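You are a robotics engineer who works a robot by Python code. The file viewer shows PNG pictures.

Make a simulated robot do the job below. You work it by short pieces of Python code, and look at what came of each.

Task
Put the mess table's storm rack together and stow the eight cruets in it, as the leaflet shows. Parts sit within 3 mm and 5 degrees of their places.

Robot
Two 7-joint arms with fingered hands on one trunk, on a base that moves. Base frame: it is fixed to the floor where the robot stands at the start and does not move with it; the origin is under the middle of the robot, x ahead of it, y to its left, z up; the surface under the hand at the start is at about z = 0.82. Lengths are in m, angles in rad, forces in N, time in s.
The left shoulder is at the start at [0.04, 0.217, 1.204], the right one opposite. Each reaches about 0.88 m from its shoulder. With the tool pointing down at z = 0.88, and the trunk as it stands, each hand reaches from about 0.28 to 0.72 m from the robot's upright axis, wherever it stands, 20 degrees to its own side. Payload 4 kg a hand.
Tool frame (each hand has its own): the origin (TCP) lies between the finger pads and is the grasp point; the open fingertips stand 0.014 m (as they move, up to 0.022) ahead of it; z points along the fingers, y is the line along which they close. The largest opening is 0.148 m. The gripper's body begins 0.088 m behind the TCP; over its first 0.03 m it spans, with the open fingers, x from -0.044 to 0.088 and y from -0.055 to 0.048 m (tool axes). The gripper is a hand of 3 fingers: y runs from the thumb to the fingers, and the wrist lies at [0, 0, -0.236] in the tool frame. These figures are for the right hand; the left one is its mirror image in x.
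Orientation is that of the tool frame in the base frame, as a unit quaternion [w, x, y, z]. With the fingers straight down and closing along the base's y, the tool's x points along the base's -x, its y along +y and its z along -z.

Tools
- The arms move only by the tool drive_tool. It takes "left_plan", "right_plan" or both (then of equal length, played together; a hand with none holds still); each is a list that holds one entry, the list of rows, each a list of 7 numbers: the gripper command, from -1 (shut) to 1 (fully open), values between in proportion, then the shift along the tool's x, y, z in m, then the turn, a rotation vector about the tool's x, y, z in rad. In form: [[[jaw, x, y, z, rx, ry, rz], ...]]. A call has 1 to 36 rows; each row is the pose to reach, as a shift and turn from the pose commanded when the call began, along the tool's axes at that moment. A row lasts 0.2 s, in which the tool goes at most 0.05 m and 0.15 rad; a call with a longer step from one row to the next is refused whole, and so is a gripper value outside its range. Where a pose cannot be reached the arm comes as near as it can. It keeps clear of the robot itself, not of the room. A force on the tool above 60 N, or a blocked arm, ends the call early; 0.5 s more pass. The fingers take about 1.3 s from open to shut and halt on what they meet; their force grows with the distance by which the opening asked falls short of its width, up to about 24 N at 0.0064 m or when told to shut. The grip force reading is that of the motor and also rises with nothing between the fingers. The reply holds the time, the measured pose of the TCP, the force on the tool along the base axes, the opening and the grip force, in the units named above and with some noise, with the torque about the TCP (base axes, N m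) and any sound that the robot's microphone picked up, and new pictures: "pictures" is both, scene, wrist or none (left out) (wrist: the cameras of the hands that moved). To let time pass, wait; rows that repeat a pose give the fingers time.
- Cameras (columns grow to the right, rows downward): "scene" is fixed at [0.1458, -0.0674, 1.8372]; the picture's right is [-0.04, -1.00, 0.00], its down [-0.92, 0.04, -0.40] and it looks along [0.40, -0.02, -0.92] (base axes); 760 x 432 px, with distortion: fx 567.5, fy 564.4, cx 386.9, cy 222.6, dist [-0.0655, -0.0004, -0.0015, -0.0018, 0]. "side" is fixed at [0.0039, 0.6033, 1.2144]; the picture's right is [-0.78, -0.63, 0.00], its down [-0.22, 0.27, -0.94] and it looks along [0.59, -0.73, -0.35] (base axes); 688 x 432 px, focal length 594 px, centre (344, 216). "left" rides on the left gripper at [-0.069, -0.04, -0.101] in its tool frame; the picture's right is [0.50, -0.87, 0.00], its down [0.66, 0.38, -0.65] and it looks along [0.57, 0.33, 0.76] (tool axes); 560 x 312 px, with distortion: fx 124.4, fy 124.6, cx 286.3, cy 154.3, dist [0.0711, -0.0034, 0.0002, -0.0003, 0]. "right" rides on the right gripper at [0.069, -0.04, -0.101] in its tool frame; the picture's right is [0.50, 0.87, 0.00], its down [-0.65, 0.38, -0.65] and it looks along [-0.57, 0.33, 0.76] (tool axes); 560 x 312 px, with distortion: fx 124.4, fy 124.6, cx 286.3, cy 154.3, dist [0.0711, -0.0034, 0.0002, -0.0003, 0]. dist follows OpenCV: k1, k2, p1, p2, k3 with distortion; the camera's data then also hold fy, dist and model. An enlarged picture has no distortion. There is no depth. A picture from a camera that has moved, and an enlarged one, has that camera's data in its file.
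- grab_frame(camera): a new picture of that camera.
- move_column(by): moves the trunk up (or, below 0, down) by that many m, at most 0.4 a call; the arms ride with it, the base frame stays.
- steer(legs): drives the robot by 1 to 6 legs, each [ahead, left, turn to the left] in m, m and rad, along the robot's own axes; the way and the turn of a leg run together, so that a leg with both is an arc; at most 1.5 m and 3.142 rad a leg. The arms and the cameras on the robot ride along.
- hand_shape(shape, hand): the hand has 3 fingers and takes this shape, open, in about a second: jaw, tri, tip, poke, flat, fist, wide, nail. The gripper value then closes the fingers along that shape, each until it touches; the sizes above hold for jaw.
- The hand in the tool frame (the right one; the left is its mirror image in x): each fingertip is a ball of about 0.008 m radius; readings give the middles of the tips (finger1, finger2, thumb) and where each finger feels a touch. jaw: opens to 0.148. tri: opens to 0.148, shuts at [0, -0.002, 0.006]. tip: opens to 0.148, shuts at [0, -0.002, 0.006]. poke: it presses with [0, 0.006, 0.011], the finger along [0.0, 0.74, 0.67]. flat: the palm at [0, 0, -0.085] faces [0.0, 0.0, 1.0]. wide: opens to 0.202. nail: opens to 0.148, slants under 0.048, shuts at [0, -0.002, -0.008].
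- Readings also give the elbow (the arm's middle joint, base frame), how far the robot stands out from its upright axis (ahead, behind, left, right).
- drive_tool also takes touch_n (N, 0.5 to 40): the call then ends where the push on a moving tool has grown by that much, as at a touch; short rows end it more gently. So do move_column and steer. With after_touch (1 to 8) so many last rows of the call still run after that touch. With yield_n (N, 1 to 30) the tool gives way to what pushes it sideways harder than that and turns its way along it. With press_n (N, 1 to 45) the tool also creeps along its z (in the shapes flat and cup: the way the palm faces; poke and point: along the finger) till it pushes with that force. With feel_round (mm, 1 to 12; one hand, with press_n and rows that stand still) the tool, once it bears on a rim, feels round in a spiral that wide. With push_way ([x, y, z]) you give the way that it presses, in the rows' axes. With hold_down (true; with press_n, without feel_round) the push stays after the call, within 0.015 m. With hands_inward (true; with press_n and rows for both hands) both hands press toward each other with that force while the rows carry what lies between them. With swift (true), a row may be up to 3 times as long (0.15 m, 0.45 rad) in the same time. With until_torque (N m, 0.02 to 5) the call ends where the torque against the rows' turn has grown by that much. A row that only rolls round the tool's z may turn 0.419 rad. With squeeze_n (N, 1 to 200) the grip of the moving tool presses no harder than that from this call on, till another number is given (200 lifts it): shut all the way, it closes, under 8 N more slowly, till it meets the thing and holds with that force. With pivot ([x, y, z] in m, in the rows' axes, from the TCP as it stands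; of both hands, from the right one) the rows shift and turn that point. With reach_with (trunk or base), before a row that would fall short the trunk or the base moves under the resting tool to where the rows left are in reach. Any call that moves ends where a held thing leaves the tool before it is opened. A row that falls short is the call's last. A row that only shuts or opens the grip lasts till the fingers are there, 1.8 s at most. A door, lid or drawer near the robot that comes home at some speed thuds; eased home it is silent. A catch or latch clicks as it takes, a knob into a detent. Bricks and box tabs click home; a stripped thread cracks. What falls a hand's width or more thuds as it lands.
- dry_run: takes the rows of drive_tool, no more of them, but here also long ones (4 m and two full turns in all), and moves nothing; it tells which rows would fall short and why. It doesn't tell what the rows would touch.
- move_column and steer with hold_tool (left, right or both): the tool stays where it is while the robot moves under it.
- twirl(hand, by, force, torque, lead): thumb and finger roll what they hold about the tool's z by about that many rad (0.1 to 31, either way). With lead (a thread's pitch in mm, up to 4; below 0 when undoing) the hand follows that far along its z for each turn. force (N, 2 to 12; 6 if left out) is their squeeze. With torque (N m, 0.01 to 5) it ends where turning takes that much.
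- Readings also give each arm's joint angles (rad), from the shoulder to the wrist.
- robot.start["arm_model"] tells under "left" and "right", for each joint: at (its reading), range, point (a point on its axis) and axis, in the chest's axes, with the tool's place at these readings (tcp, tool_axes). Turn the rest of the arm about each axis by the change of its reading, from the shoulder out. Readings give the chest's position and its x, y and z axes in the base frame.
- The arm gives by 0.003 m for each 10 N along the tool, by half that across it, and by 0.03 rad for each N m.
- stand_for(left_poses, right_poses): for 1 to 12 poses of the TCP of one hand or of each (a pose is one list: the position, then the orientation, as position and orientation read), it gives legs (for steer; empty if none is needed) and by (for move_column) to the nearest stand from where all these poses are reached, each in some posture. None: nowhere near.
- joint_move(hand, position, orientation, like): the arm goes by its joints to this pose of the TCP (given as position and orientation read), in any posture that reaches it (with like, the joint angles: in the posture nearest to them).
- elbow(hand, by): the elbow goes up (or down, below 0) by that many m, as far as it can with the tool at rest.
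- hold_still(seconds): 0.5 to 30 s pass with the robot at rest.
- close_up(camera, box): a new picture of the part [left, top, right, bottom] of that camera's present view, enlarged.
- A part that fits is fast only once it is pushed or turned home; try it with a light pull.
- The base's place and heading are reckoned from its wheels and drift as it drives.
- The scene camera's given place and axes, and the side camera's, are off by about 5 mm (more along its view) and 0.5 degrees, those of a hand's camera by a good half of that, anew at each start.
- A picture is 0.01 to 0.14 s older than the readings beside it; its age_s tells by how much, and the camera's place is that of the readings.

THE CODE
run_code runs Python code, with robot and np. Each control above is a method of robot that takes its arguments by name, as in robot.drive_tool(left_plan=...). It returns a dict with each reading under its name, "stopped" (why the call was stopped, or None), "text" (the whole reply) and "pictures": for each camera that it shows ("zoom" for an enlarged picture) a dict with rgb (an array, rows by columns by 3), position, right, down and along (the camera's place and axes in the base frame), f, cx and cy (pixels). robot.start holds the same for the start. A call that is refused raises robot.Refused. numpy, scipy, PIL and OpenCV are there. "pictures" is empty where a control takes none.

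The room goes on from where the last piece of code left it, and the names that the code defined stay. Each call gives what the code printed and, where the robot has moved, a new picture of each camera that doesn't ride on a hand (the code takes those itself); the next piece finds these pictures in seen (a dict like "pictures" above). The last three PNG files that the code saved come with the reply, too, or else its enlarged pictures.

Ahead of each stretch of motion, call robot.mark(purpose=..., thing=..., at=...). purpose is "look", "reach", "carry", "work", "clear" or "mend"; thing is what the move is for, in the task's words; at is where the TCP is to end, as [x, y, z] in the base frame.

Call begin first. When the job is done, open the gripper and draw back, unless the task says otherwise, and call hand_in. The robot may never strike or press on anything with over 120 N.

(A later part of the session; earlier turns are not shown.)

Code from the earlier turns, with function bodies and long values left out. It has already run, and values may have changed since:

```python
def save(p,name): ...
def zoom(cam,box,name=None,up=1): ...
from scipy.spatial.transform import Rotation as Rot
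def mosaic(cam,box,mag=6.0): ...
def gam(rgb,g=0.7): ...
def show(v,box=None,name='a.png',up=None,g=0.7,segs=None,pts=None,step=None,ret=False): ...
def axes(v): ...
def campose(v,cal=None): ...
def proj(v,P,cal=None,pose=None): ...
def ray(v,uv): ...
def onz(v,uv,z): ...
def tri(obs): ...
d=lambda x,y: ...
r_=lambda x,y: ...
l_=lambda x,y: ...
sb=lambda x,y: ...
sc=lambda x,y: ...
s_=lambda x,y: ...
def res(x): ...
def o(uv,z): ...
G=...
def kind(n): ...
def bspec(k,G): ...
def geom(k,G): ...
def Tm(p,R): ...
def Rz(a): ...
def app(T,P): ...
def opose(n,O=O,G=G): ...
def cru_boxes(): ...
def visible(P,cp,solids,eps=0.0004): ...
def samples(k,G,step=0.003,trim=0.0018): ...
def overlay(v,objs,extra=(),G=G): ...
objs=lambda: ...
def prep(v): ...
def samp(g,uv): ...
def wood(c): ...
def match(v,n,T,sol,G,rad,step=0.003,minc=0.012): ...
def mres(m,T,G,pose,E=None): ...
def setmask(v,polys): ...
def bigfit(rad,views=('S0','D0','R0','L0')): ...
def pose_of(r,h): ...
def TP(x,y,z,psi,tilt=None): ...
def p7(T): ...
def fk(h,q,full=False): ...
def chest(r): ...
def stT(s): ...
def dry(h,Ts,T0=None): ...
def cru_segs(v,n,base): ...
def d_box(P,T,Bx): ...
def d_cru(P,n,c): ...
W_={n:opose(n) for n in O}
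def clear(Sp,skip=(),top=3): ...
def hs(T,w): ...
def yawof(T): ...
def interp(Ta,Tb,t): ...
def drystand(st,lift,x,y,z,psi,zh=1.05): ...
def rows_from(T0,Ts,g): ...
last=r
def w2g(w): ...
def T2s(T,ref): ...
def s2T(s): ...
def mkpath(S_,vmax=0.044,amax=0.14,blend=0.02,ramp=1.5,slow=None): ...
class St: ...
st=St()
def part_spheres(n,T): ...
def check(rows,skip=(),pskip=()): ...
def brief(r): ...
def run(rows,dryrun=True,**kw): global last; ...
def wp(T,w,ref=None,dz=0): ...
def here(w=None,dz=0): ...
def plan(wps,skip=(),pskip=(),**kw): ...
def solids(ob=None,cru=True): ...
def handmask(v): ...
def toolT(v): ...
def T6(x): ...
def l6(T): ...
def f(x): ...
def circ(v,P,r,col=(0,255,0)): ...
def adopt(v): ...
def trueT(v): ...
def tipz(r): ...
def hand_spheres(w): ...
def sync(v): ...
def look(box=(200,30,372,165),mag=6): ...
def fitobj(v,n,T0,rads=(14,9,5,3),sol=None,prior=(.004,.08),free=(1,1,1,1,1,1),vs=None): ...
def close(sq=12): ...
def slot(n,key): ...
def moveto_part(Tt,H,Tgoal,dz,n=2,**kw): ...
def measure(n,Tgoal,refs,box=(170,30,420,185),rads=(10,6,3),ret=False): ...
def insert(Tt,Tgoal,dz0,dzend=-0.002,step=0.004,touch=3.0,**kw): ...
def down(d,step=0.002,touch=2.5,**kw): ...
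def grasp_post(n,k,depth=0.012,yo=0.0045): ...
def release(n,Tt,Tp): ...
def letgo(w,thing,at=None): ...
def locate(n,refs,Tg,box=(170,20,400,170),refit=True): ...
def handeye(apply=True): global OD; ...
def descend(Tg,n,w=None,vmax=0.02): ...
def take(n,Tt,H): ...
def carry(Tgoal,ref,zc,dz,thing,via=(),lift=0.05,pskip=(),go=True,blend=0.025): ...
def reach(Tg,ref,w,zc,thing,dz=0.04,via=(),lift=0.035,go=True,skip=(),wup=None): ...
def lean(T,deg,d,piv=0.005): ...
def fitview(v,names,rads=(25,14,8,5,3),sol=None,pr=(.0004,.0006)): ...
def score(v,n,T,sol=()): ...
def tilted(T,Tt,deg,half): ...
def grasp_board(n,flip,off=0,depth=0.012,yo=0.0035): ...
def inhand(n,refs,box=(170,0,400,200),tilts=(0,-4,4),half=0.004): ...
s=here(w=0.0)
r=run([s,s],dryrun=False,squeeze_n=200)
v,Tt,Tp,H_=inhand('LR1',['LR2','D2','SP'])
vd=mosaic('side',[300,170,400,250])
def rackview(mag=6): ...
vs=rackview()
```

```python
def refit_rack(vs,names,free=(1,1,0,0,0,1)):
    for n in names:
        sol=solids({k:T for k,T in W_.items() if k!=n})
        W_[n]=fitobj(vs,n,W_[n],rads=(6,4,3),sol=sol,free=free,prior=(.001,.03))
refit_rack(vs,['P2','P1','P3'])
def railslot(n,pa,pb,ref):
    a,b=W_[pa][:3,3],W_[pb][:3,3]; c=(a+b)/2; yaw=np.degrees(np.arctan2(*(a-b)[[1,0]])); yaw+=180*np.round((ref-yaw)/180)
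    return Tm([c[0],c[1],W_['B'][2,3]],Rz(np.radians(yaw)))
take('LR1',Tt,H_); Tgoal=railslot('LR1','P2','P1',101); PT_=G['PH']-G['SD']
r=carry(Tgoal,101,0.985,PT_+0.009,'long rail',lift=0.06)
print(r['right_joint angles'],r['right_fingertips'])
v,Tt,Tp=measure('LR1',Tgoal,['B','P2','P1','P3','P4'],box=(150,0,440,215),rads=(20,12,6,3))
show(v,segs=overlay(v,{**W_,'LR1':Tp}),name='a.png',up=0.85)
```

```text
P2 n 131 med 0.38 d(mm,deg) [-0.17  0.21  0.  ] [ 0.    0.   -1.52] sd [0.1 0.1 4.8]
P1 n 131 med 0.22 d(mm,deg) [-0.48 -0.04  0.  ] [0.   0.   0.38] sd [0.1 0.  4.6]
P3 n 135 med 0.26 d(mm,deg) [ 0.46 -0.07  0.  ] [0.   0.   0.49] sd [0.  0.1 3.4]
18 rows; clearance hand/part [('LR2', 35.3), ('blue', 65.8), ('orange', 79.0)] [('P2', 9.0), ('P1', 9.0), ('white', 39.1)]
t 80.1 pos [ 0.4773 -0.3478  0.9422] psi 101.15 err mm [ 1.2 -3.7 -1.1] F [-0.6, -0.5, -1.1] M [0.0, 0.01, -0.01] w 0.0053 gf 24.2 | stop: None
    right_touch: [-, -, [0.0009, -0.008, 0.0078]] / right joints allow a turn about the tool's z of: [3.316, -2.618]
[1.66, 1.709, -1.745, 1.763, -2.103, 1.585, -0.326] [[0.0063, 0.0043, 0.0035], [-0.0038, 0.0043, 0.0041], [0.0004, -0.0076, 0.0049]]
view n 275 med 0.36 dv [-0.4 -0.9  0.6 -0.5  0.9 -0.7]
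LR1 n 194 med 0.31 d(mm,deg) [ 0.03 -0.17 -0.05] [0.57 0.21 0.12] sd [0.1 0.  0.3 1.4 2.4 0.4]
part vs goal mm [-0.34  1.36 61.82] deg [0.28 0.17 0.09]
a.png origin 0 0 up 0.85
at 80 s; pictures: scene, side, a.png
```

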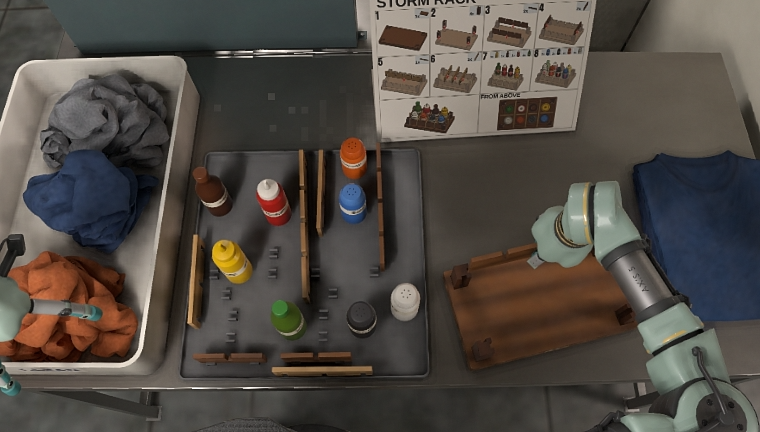

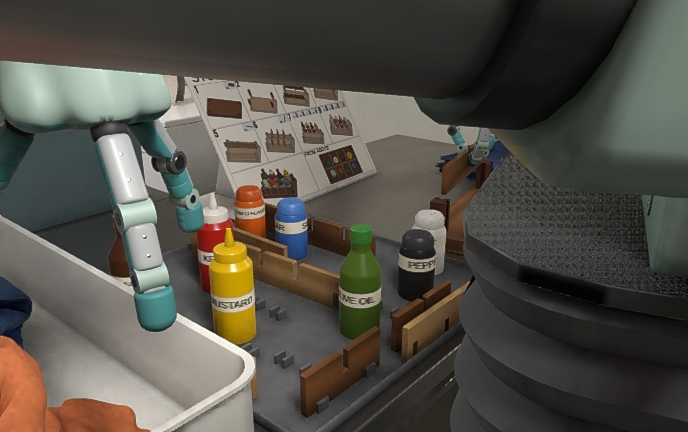

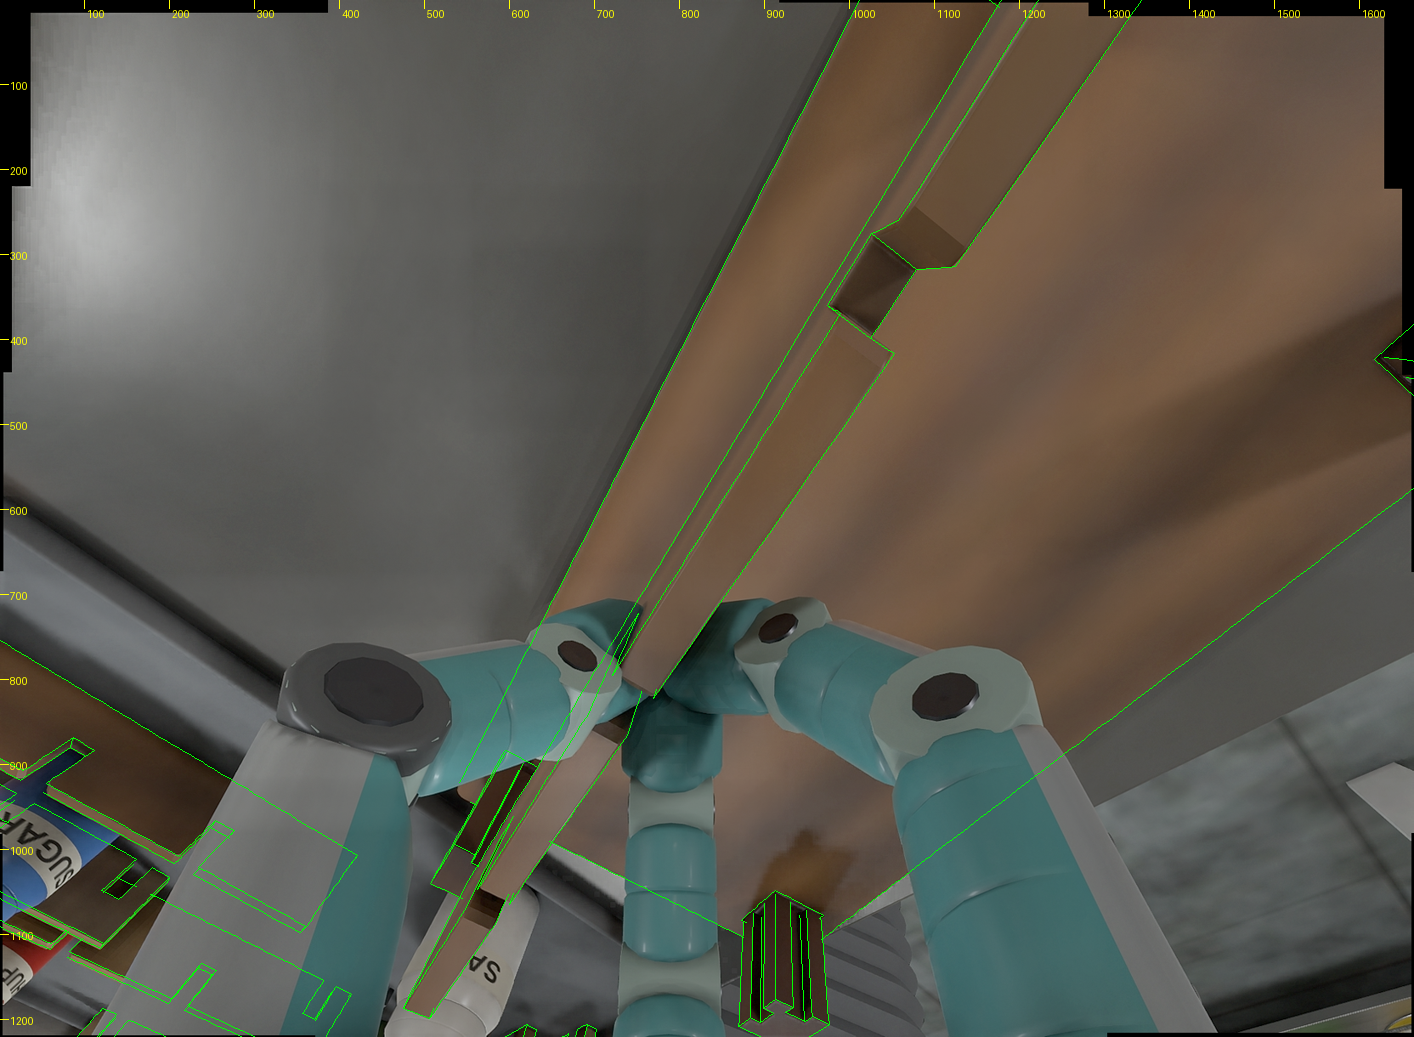

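```python
r=moveto_part(Tt,st.held[1],Tgoal,PT_+0.0025)
def ends(Tp,Tgoal,L):
    D=np.linalg.inv(Tgoal)@Tp; print('   bottom ends vs goal mm',np.round((app(D,[[L/2,0,0],[-L/2,0,0]])-[[L/2,0,0],[-L/2,0,0]])*1000,2).tolist())
def both(n,Tgoal,refs,sbox,box=(150,0,440,215),rads=(10,6,3)):
    v,Tt,Tp=measure(n,Tgoal,refs,box=box,rads=rads); L=bspec(kind(n),G)[0]; ends(Tp,Tgoal,L)
    vs=mosaic('scene',sbox); handmask(vs); Tj=fitobj(v,n,Tp,rads=(6,4,3),sol=solids(),vs=[v,vs]); ends(Tj,Tgoal,L)
    st.held=(n,np.linalg.inv(Tt)@Tj); return v,vs,Tt,Tj
v,vs,Tt,Tp=both('LR1',Tgoal,['B','P2','P1','P3','P4'],[440,222,566,294])
show(vs,segs=overlay(vs,{**W_,'LR1':Tp}),name='a.png',up=1.6)
```

```text
t 80.8 pos [ 0.4791 -0.3473  0.9382] psi 100.83 err mm [ 3.2 -3.2  1.4] F [0.0, -0.4, -0.6] M [0.01, -0.02, 0.0] w 0.0053 gf 24.1 | stop: None
    right_touch: [-, -, [0.0014, -0.0083, 0.0081]] / right joints allow a turn about the tool's z of: [3.316, -2.618]
view n 249 med 0.35 dv [-0.2 -1.5 -0.6 -0.3 -0.1  0.6]
LR1 n 197 med 0.28 d(mm,deg) [ 0.04 -0.03  0.14] [0.01 0.07 0.01] sd [0.1 0.  0.2 1.3 2.1 0.4]
part vs goal mm [-0.71 -1.01 56.24] deg [ 0.31 -0.22  0.07]
   bottom ends vs goal mm [[-0.71, -0.86, 56.71], [-0.71, -1.16, 55.76]]
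LR1 n 340 med 0.25 d(mm,deg) [ 0.39 -0.05  0.41] [0.04 0.32 0.04] sd [0.  0.  0.1 1.1 1.5 0.3]
   bottom ends vs goal mm [[-0.49, -0.79, 56.41], [-0.49, -1.29, 56.88]]
a.png origin 0 0 up 1.6
at 81 s; pictures: scene, side, a.png
```

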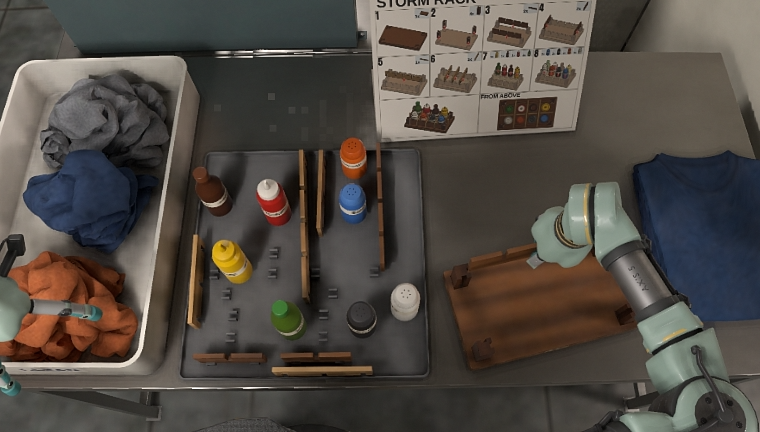

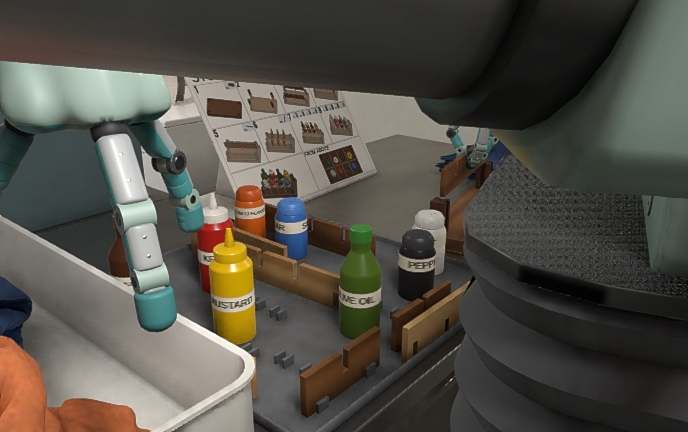

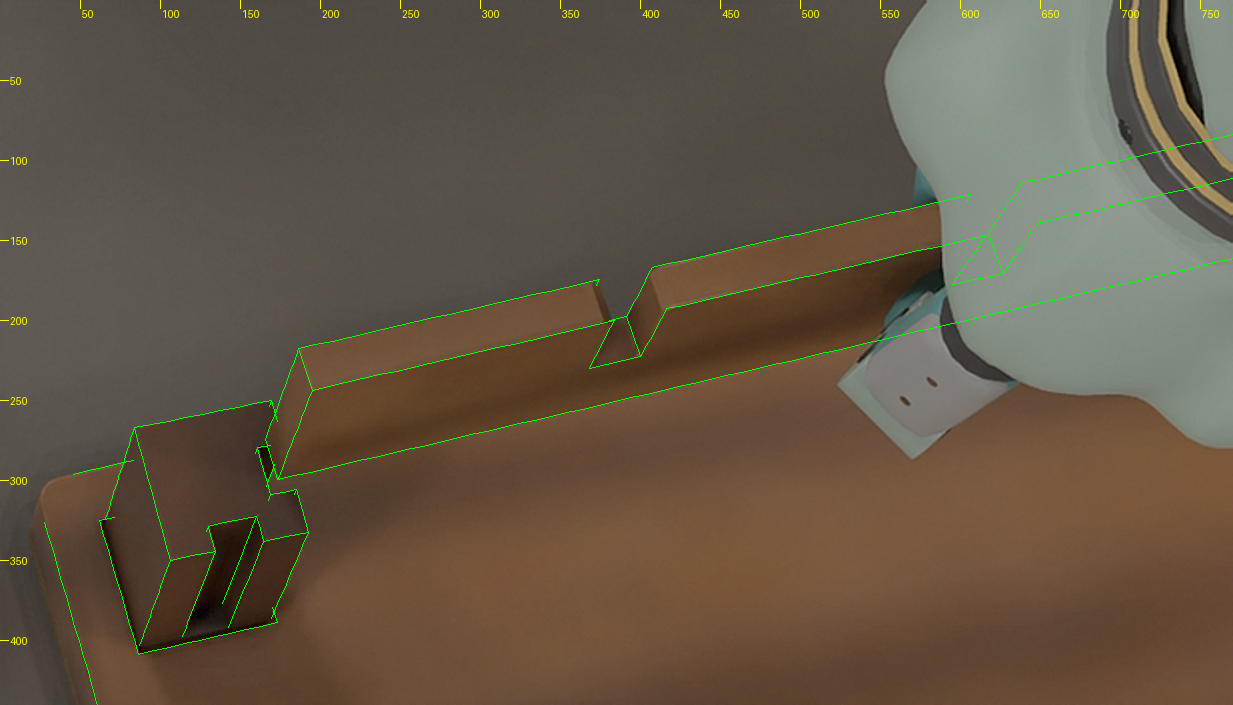

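```python
r=insert(Tt,Tgoal,PT_+0.0028,dzend=PT_-0.006,step=0.003,touch=2.0)
v,vs,Tt,Tp=both('LR1',Tgoal,['B','P2','P1','P3','P4'],[440,222,566,294])
show(vs,box=[30,150,400,430],name='a.png',up=2.2,g=0.55)
```

```text
t 82.0 pos [ 0.4777 -0.3469  0.9291] psi 100.92 err mm [ 1.8 -2.3  1.4] F [-0.2, 0.0, -0.1] M [0.0, 0.01, 0.02] w 0.0053 gf 24.1 | stop: None
    right_touch: [-, -, [0.0008, -0.0082, 0.0077]] / right joints allow a turn about the tool's z of: [3.316, -2.618]
view n 236 med 0.36 dv [-0.6 -0.3 -0.4  0.1  0.4 -0.3]
LR1 n 194 med 0.24 d(mm,deg) [-0.38  0.02 -0.31] [-0.   -0.26 -0.04] sd [0.1 0.  0.2 1.4 2.2 0.4]
part vs goal mm [-0.46  0.23 47.04] deg [-0.16 -0.13  0.08]
   bottom ends vs goal mm [[-0.46, 0.42, 47.32], [-0.46, 0.05, 46.75]]
LR1 n 337 med 0.27 d(mm,deg) [ 0.54 -0.06  0.43] [0.06 0.34 0.04] sd [0.1 0.  0.2 1.2 1.6 0.3]
   bottom ends vs goal mm [[-0.09, 0.49, 47.0], [-0.09, -0.07, 47.93]]
a.png origin 30 150 up 2.2
at 82 s; pictures: scene, side, a.png
```

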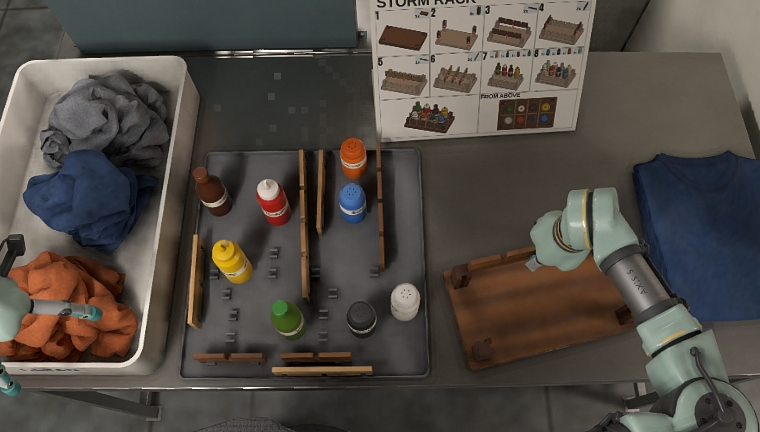

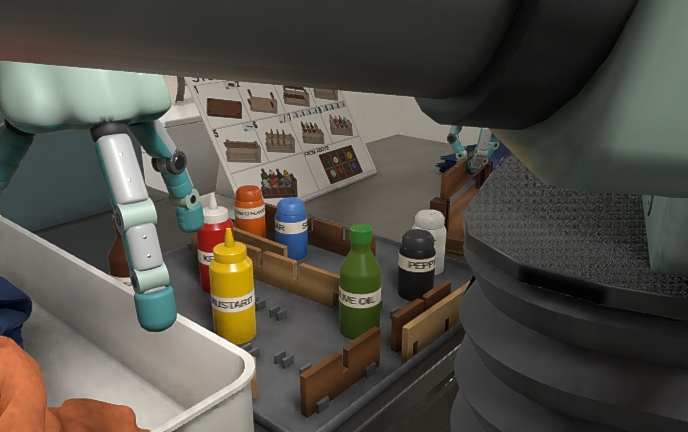

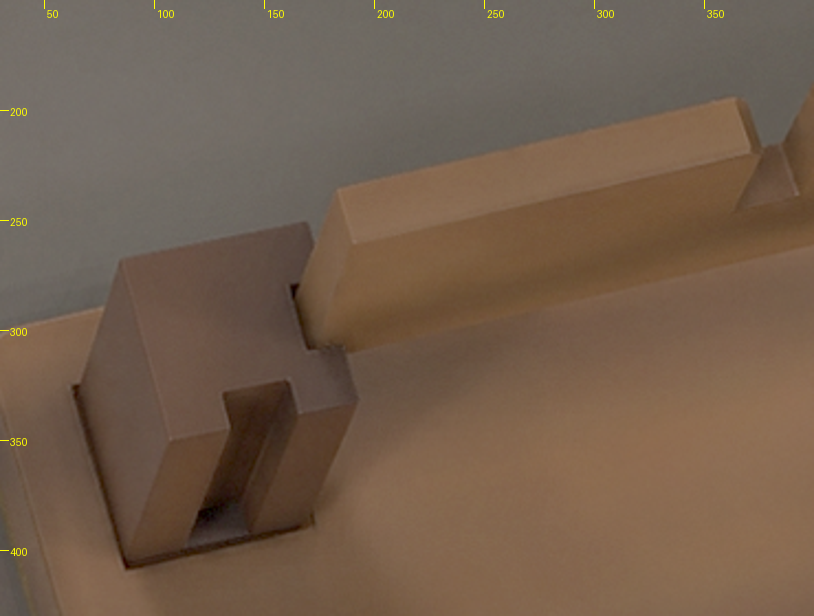

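```python
r=insert(Tt,Tgoal,0.043,dzend=-0.003,step=0.005,touch=3.0)
v,vs,Tt,Tp=both('LR1',Tgoal,['B','P2','P1','P3','P4'],[440,222,566,294])
print(last['right_fingertips'],app(np.linalg.inv(st.held[1]),last['right_fingertips']))
show(vs,segs=overlay(vs,{**W_,'LR1':Tp}),name='a.png',up=1.2)
```

```text
STOPPED
t 84.9 pos [ 0.4784 -0.347   0.8802] psi 100.92 err mm [0. 0. 0.] F [-1.3, -0.4, -0.1] M [0.0, 0.03, 0.03] w 0.0055 gf 24.1 | stop: stopped in row 11 (right hand): the force on the tool changed by as much as was asked; the commanded pose now lies on the row's line, as far along as the tool got
    right_touch: [-, -, [0.0005, -0.0082, 0.0082]] / right joints allow a turn about the tool's z of: [3.142, -2.793] / stopped in row 11 (right hand): the force on the tool changed by as much as was asked; the commanded pose now lies on the row's line, as far along as the tool got
view n 92 med 0.35 dv [-1.1 -0.6 -0.1 -0.1  0.3  0.7]
LR1 n 192 med 0.29 d(mm,deg) [-0.72  0.06 -0.37] [ 0.4  -0.51 -0.08] sd [0.1 0.  0.3 1.8 2.7 0.5]
part vs goal mm [ 0.87 -0.27  0.14] deg [ 0.31 -0.26  0.08]
   bottom ends vs goal mm [[0.87, -0.09, 0.73], [0.88, -0.45, -0.44]]
LR1 n 295 med 0.28 d(mm,deg) [-0.03 -0.09  0.78] [0.05 0.12 0.02] sd [0.1 0.  0.2 1.4 2.3 0.3]
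   bottom ends vs goal mm [[0.78, -0.11, 1.25], [0.78, -0.56, 0.6]]
[[0.0063, 0.0043, 0.0035], [-0.0038, 0.0043, 0.0041], [0.0004, -0.0076, 0.0049]] [[-0.0053  0.0116  0.0304]
 [ 0.0048  0.0115  0.0298]
 [ 0.0005 -0.0003  0.0311]]
a.png origin 0 0 up 1.2
at 85 s; pictures: scene, side, a.png
```

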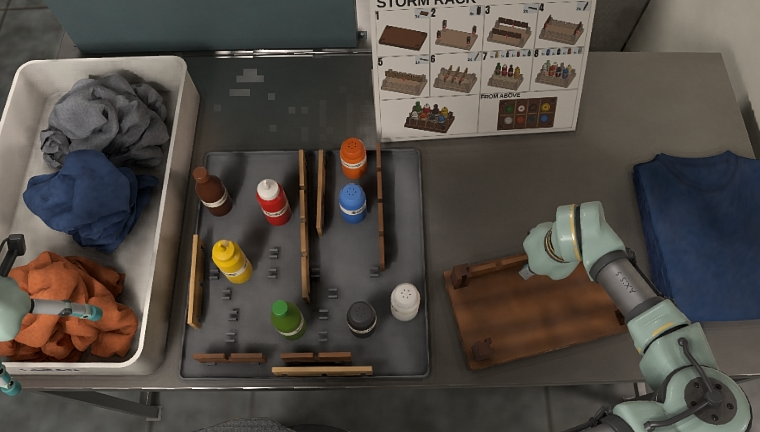

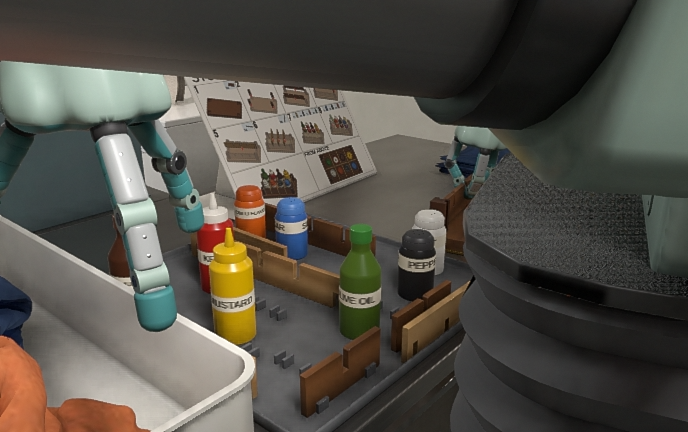

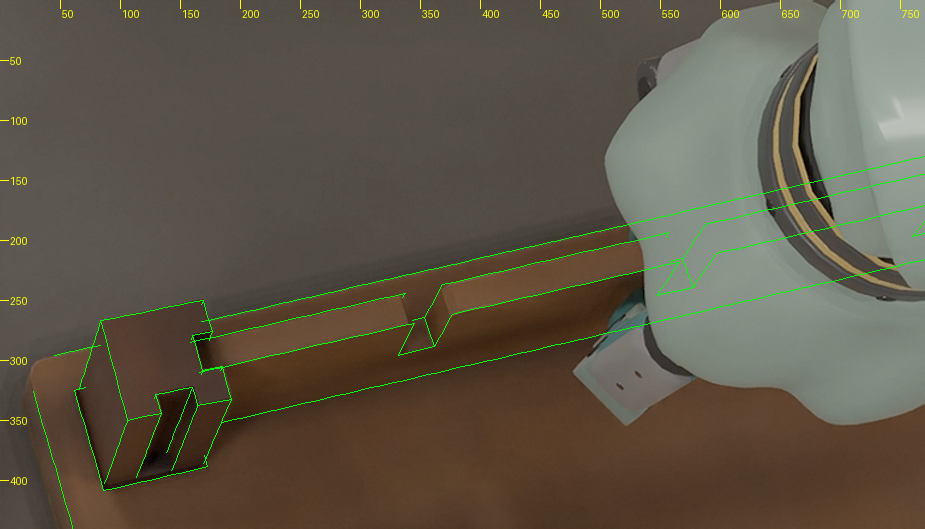

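```python
st.cmd=T2s(Tt,st.cmd[3]); Tr1=Tp.copy(); ny=Tr1[:3,1].copy(); ny[2]=0
robot.mark(purpose='mend',thing='long rail',at=st.cmd[:3].tolist())
s=here(w=0.012); s[:3]+=ny*0.002
r=run([s,s,s],dryrun=False); print(r['right_fingertips'])
def railstate(n='LR1'):
    v=look((170,0,400,200)); fitview(v,['B','P3','P4'],rads=(6,3)); Tt=trueT(v); vs=mosaic('scene',[440,222,566,294]); handmask(vs)
    c=[fitobj(v,n,tilted(Tr1,Tt,a+1e-6,0.0),rads=(14,8,5,3),sol=solids(),vs=[v,vs],prior=(.003,.05)) for a in(0,-6)]; Tp=c[int(np.argmax([score(v,n,T)+score(vs,n,T) for T in c]))]
    d=l6(np.linalg.inv(Tgoal)@Tp); print('rail vs goal',np.round(d[:3]*1000,1),np.round(np.degrees(d[3:]),1),'tips in rail',(app(np.linalg.inv(Tp)@Tt,last['right_fingertips'])*1000).round(1).tolist())
    return v,vs,Tt,Tp
v,vs,Tt,Tp=railstate()
show(v,box=[350,450,1100,1100],name='a.png',up=1.1); show(vs,segs=overlay(vs,{**W_,'LR1':Tp}),name='b.png',up=1.0)
```

```text
t 86.0 pos [ 0.4758 -0.3476  0.8819] psi 100.92 err mm [ 1.7 -4.   1.4] F [-1.1, -1.7, -0.2] M [0.0, 0.02, -0.01] w 0.0118 gf 0.1 | stop: None
    right_mean force: [-0.51, -0.26, -0.1] / right_touch: [-, -, [0.0004, -0.0144, 0.0053]] / right joints allow a turn about the tool's z of: [3.142, -2.793]
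[[0.0118, 0.006, 0.0057], [-0.0113, 0.0069, 0.0062], [-0.0002, -0.0135, 0.0059]]
view n 19 med 0.34 dv [-0.9 -0.3 -0.1 -0.1  0.3  0.3]
LR1 n 115 med 0.22 d(mm,deg) [ 0.92 -0.63  5.  ] [ 2.74  0.55 -0.25] sd [0.1 0.1 0.3 3.5 4.8 1.5]
LR1 n 257 med 0.61 d(mm,deg) [-0.7   0.86 -1.08] [-0.37  1.26 -0.23] sd [0.2 0.  0.4 1.6 4.4 0.5]
rail vs goal [-0.6  0.4 -0.1] [ 6.   1.1 -0.1] tips in rail [[-9.7, 17.1, 27.3], [13.5, 17.8, 27.0], [2.2, -1.7, 32.6]]
a.png origin 350 450 up 1.1
b.png origin 0 0 up 1.0
at 86 s; pictures: scene, side, a.png, b.png
```

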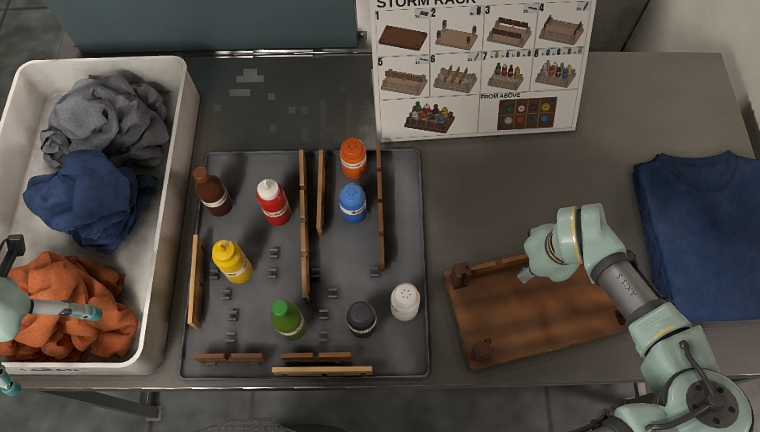

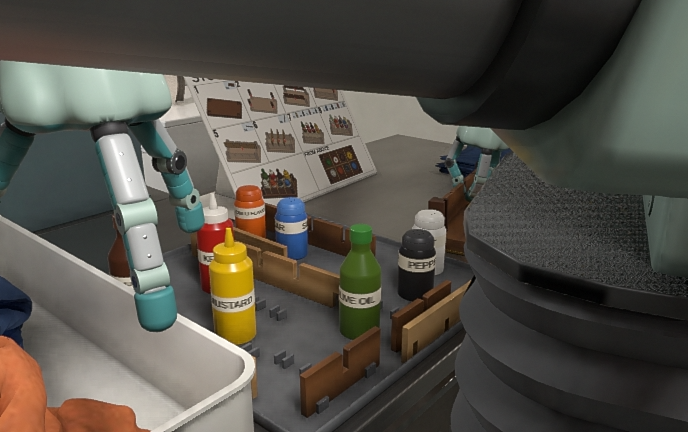

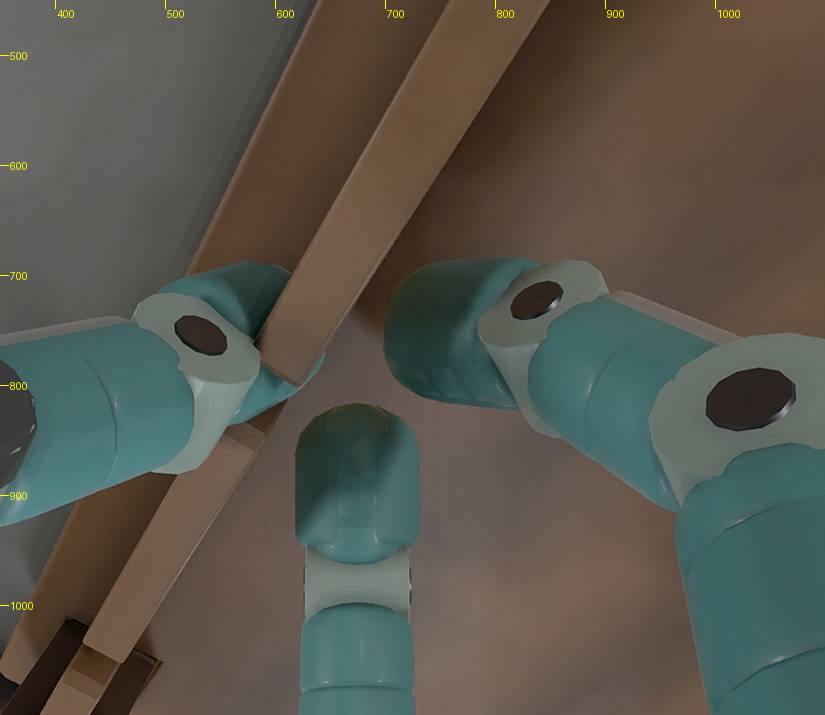

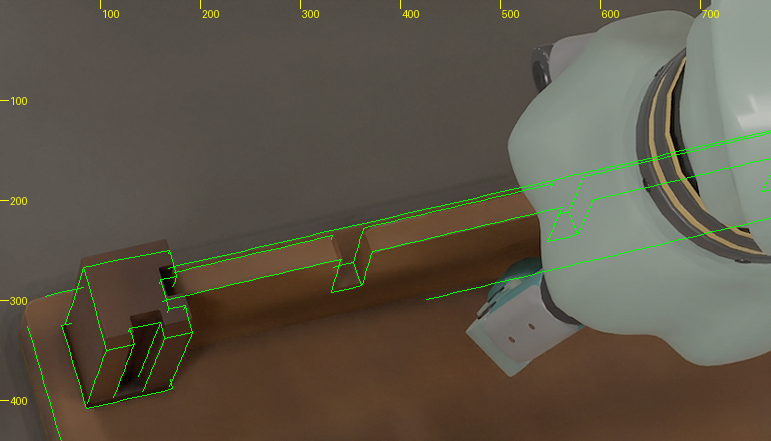

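```python
st.cmd=T2s(Tt,st.cmd[3])
rows=[]
for i in range(1,7):
    s=here(); s[:3]-=ny*0.0015*i; rows.append(s)
r=run(rows,dryrun=False,touch_n=5.0); print(r['right_fingertips'])
Tr1=Tp.copy(); v,vs,Tt,Tp=railstate()
Tb=fitobj(vs,'B',W_['B'],rads=(8,5,3),free=(1,1,0,0,0,1))
show(v,box=[350,450,1100,1100],name='a.png',up=0.9); show(vs,segs=overlay(vs,{**W_,'LR1':Tp}),name='b.png',up=1.0)
```

```text
t 87.9 pos [ 0.484  -0.3468  0.8811] psi 100.99 err mm [ 1.3 -5.3  0.5] F [-5.3, -0.5, -0.1] M [0.01, 0.0, 0.02] w 0.0112 gf 0.0 | stop: None
    right_touch: [-, -, [0.0013, -0.0101, 0.0016]] / right joints allow a turn about the tool's z of: [3.142, -2.793]
[[0.0118, 0.0072, 0.0061], [-0.0113, 0.0069, 0.0062], [-0.0001, -0.0123, 0.0052]]
view n 24 med 0.79 dv [-0.4 -0.2 -0.4 -0.1  0.   0.5]
LR1 n 247 med 0.34 d(mm,deg) [-0.14 -2.6   1.78] [-1.52 -0.87  0.11] sd [0.1 0.  0.3 2.2 3.9 0.4]
LR1 n 285 med 0.40 d(mm,deg) [0.58 1.91 1.43] [-3.32 -1.43  0.26] sd [0.1 0.  0.2 2.4 2.3 0.4]
rail vs goal [-0.2 -3.1  1.4] [4.5 0.2 0. ] tips in rail [[-9.3, 13.4, 26.8], [13.8, 13.1, 26.8], [2.6, -5.3, 32.4]]
B n 41 med 0.39 d(mm,deg) [ 1.79 -0.81  0.  ] [0.   0.   0.76] sd [0.4 0.2 2.7]
a.png origin 350 450 up 0.9
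b.png origin 0 0 up 1.0
at 88 s; pictures: scene, side, a.png, b.png
```

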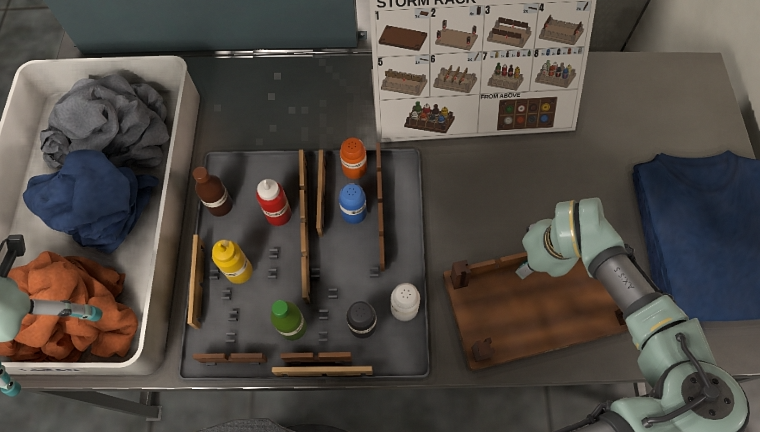

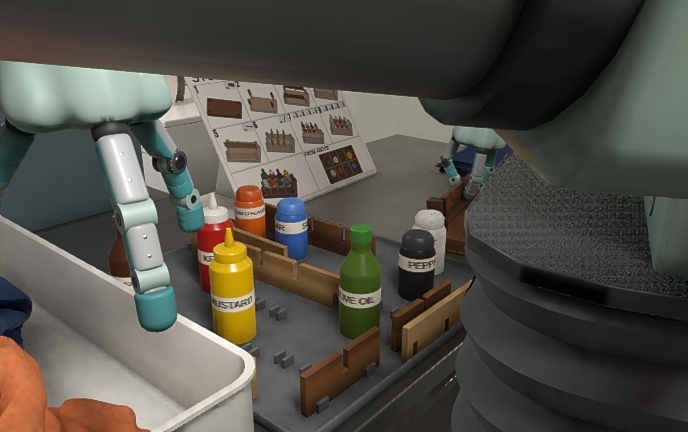

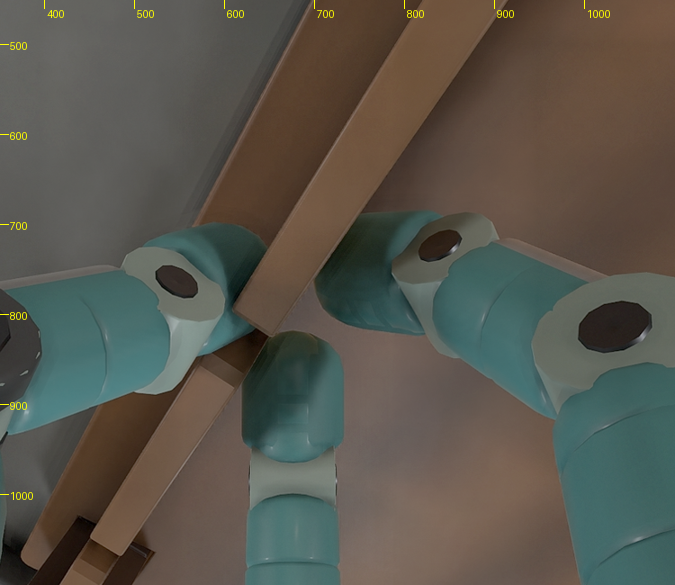

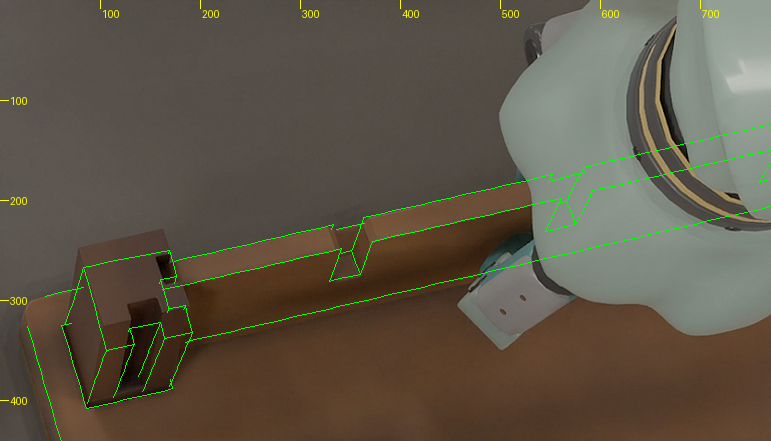

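```python
st.cmd=T2s(Tt,st.cmd[3])
r=run([here(w=w) for w in (0.0152,0.0152,0.0184,0.0184,0.0216,0.0216,0.0216)],dryrun=False); print(r['right_fingertips'])
Tr1=Tgoal.copy(); v,vs,Tt,Tp=railstate()
show(v,box=[350,450,1100,1100],name='a.png',up=0.9); show(vs,segs=overlay(vs,{**W_,'LR1':Tp}),name='b.png',up=1.0)
```

```text
t 90.0 pos [ 0.4845 -0.3469  0.8806] psi 100.99 err mm [ 3.3 -5.4 -0.7] F [-1.5, 0.0, 0.1] M [-0.02, -0.01, 0.01] w 0.0211 gf 0.0 | stop: None
    right_mean force: [-0.24, -0.05, -0.07] / right joints allow a turn about the tool's z of: [3.142, -2.793]
[[0.0155, 0.0095, 0.0057], [-0.0158, 0.0103, 0.0057], [-0.0001, -0.019, 0.0059]]
view n 27 med 0.59 dv [-0.2 -0.5 -0.4 -0.4  0.1  0.4]
LR1 n 294 med 0.32 d(mm,deg) [ 0.71 -2.33  0.43] [3.06 0.02 0.  ] sd [0.1 0.  0.2 1.2 2.2 0.4]
LR1 n 210 med 0.12 d(mm,deg) [ 0.48 -0.56 -4.95] [-0.22 -0.1   0.04] sd [0.1 0.  0.2 1.8 3.1 0.3]
rail vs goal [ 0.7 -0.7  0.5] [3.1 0.  0. ] tips in rail [[-14.9, 12.2, 27.0], [16.4, 13.0, 26.8], [0.7, -15.7, 33.0]]
a.png origin 350 450 up 0.9
b.png origin 0 0 up 1.0
at 90 s; pictures: scene, side, a.png, b.png
```

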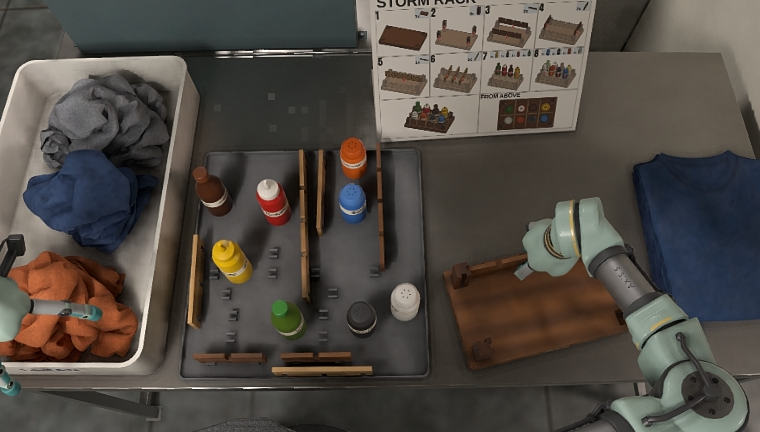

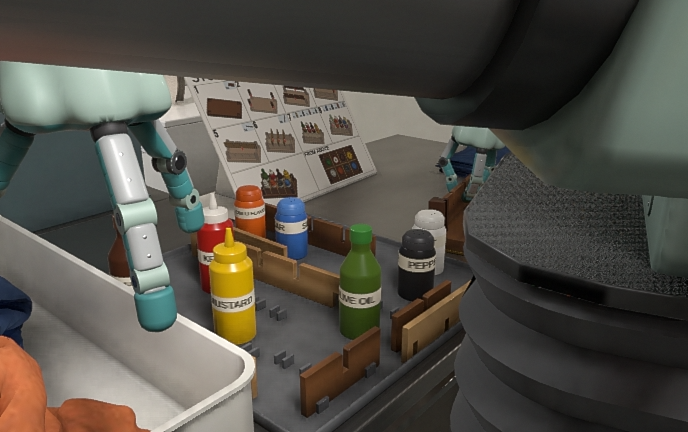

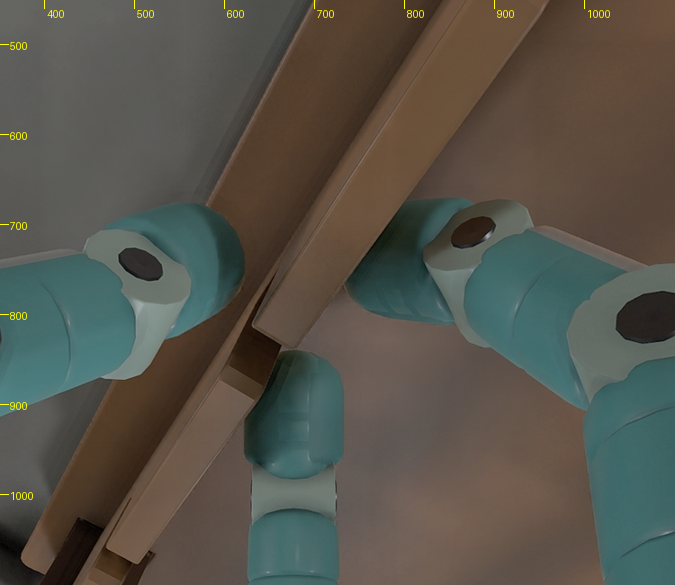

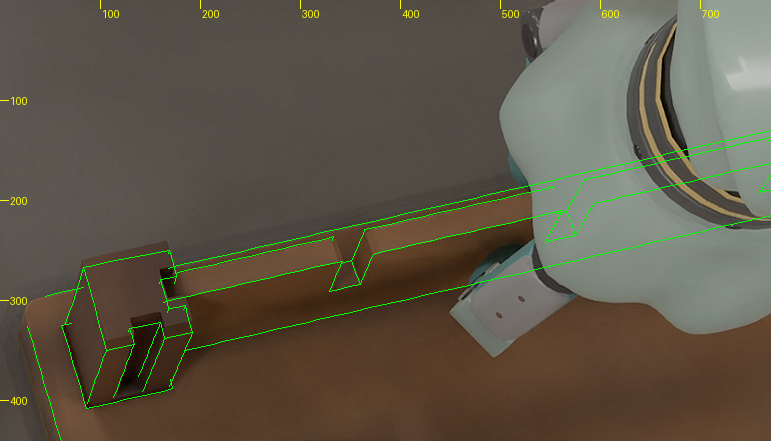

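```python
P2n=slot('P2','FL')
T=fitobj(vs,'P2',W_['P2']@Tm([0,0,0],Rot.from_euler('x',0,degrees=True).as_matrix())@Tm([0,0,0],Rot.from_euler('y',-3,degrees=True).as_matrix()),rads=(10,6,3),vs=[vs,v],sol=solids({'B':W_['B'],'LR1':Tp},False),prior=(.002,.05))
d=l6(np.linalg.inv(P2n)@T); print(d[:3]*1000,np.degrees(d[3:]))
vd=mosaic('side',[400,160,500,250])
show(vs,box=[20,200,300,430],name='a.png',up=3,g=0.55,segs=overlay(vs,{'P2':T,'LR1':Tp,'B':W_['B']})); show(vd,name='b.png',up=1.3,g=0.55)
```

```text
P2 n 163 med 0.17 d(mm,deg) [0.34 0.38 0.06] [-0.07 -0.12  1.23] sd [0.1 0.1 0.6 3.9 5.4 3.3]
[0.2368 0.5439 0.083 ] [-0.1452 -3.117  -0.3008]
a.png origin 20 200 up 3
b.png origin 0 0 up 1.3
at 90 s; pictures: a.png, b.png
```

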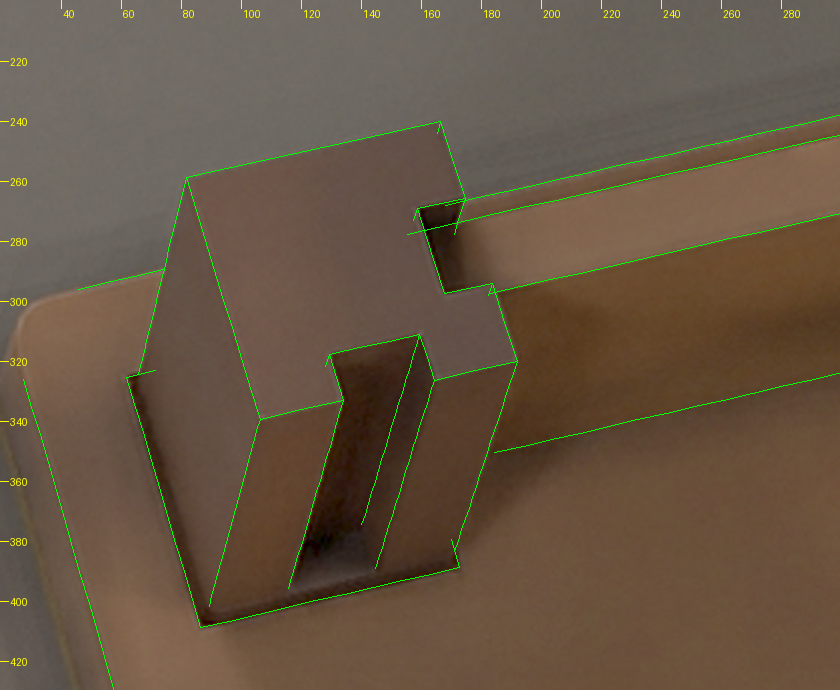

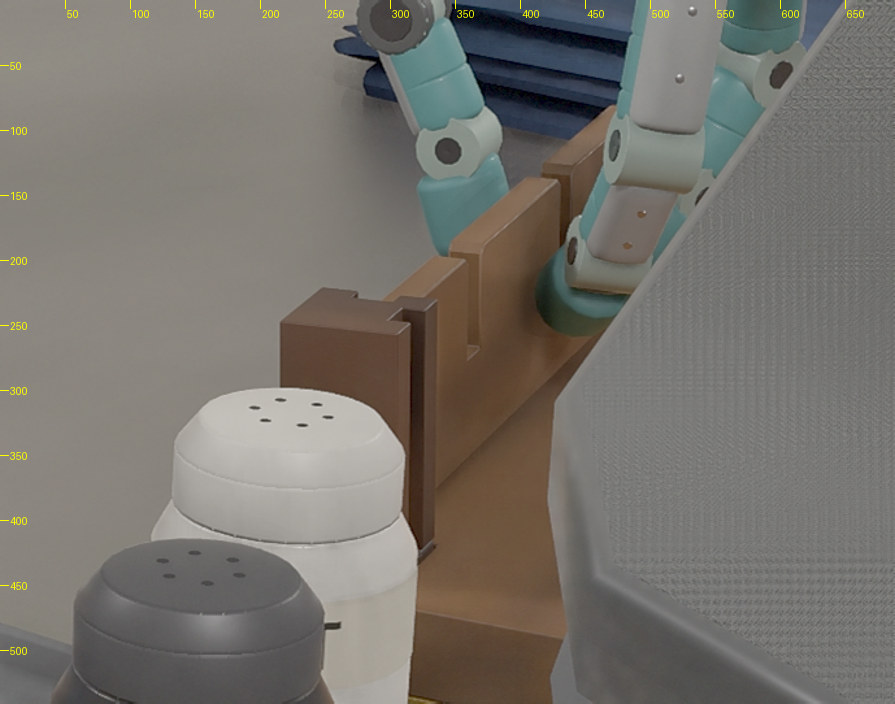

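```python
st.cmd=T2s(Tt,st.cmd[3]); s=here(w=0.028); s[:3]+=ny*0.0045
robot.mark(purpose='clear',thing='long rail',at=s[:3].tolist())
r=run([(here()+s)/2,s],dryrun=False)
v,vs,Tt,Tp=railstate()
show(vs,segs=overlay(vs,{**W_,'LR1':Tp}),name='b.png',up=1.0)
```

```text
t 90.9 pos [ 0.4805 -0.3463  0.8812] psi 100.99 err mm [ 3.  -2.9  1. ] F [-1.2, -0.5, 0.7] M [-0.02, 0.03, 0.0] w 0.0263 gf 0.1 | stop: None
    right joints allow a turn about the tool's z of: [3.142, -2.793]
view n 26 med 0.85 dv [ 0.1 -0.2 -0.5 -0.2 -0.1 -0.6]
LR1 n 326 med 0.32 d(mm,deg) [0.91 0.14 0.62] [ 0.03 -0.23  0.09] sd [0.  0.  0.1 1.2 1.9 0.4]
LR1 n 181 med 0.08 d(mm,deg) [0.62 1.14 5.51] [-1.52 -0.29  0.14] sd [0.1 0.  0.3 1.  3.2 0.3]
rail vs goal [1.  0.2 0.6] [ 0.  -0.2  0.1] tips in rail [[-18.3, 15.0, 26.7], [19.4, 15.4, 26.9], [1.2, -17.0, 33.1]]
b.png origin 0 0 up 1.0
at 91 s; pictures: scene, side, b.png
```

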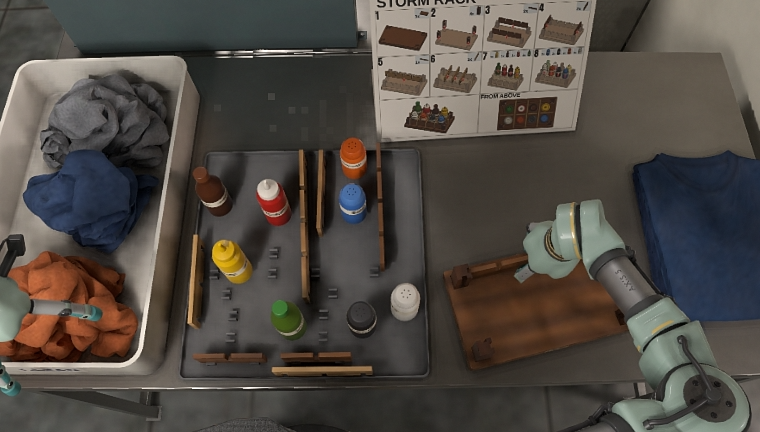

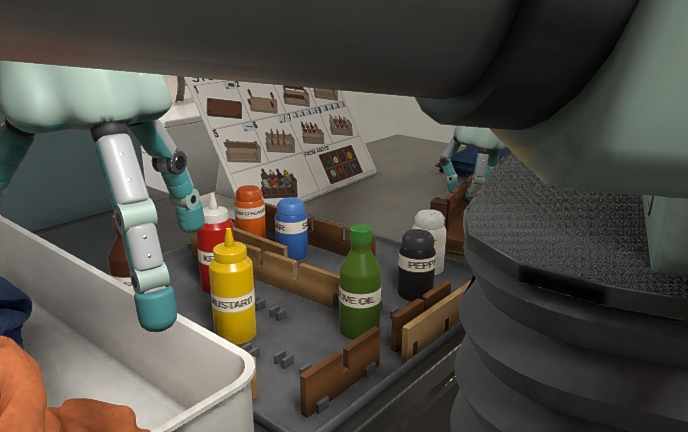

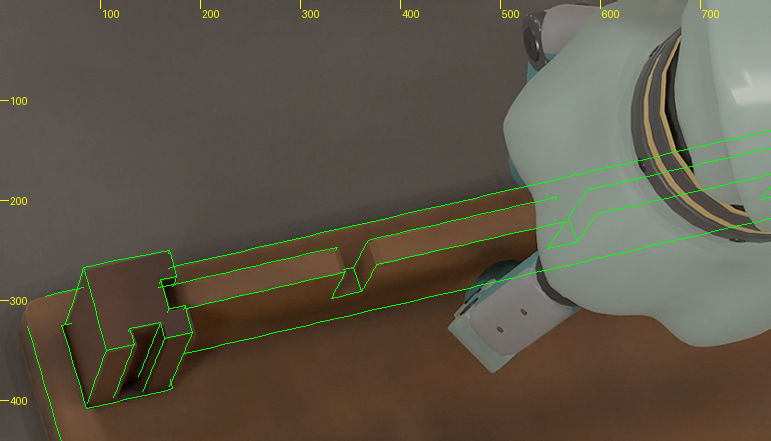

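```python
release('LR1',Tt,Tgoal@Tm([0.0007,0,0],np.eye(3)))
for off in(-0.046,-0.04,-0.022,0.022,0.034,0.046):
    for fl in(0,1):
        Tg=grasp_board('LR2',fl,off,0.013,0.004); print(off,fl,clear(hs(Tg,0.028),['LR2'],2),'lean6',clear(hs(lean(Tg,6,[0,1]),0.028),['LR2'],2))
```

```text
-0.046 0 [('blue', -11.3), ('white', 61.3)] lean6 [('blue', -6.6), ('white', 58.7)]
-0.046 1 [('blue', 9.3), ('orange', 53.7)] lean6 [('blue', 10.2), ('orange', 58.5)]
-0.04 0 [('blue', -10.1), ('orange', 57.7)] lean6 [('blue', -6.4), ('orange', 59.2)]
-0.04 1 [('blue', 3.6), ('orange', 50.1)] lean6 [('blue', 4.2), ('orange', 55.0)]
-0.022 0 [('blue', -2.0), ('orange', 40.5)] lean6 [('blue', -1.2), ('orange', 42.5)]
-0.022 1 [('blue', -11.0), ('orange', 41.2)] lean6 [('blue', -11.0), ('orange', 46.5)]
0.022 0 [('blue', -6.1), ('orange', 0.6)] lean6 [('blue', -3.2), ('orange', 3.5)]
0.022 1 [('blue', -7.5), ('orange', 36.2)] lean6 [('blue', -6.6), ('orange', 40.2)]
0.034 0 [('blue', -10.2), ('orange', -8.4)] lean6 [('blue', -6.5), ('orange', -4.6)]
0.034 1 [('blue', 4.4), ('orange', 27.3)] lean6 [('blue', 5.1), ('orange', 28.5)]
0.046 0 [('orange', -11.3), ('blue', -11.2)] lean6 [('orange', -9.1), ('blue', -6.5)]
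0.046 1 [('orange', 15.5), ('blue', 15.9)] lean6 [('orange', 16.6), ('blue', 16.9)]
at 91 s; pictures: none, as the robot has not moved
```

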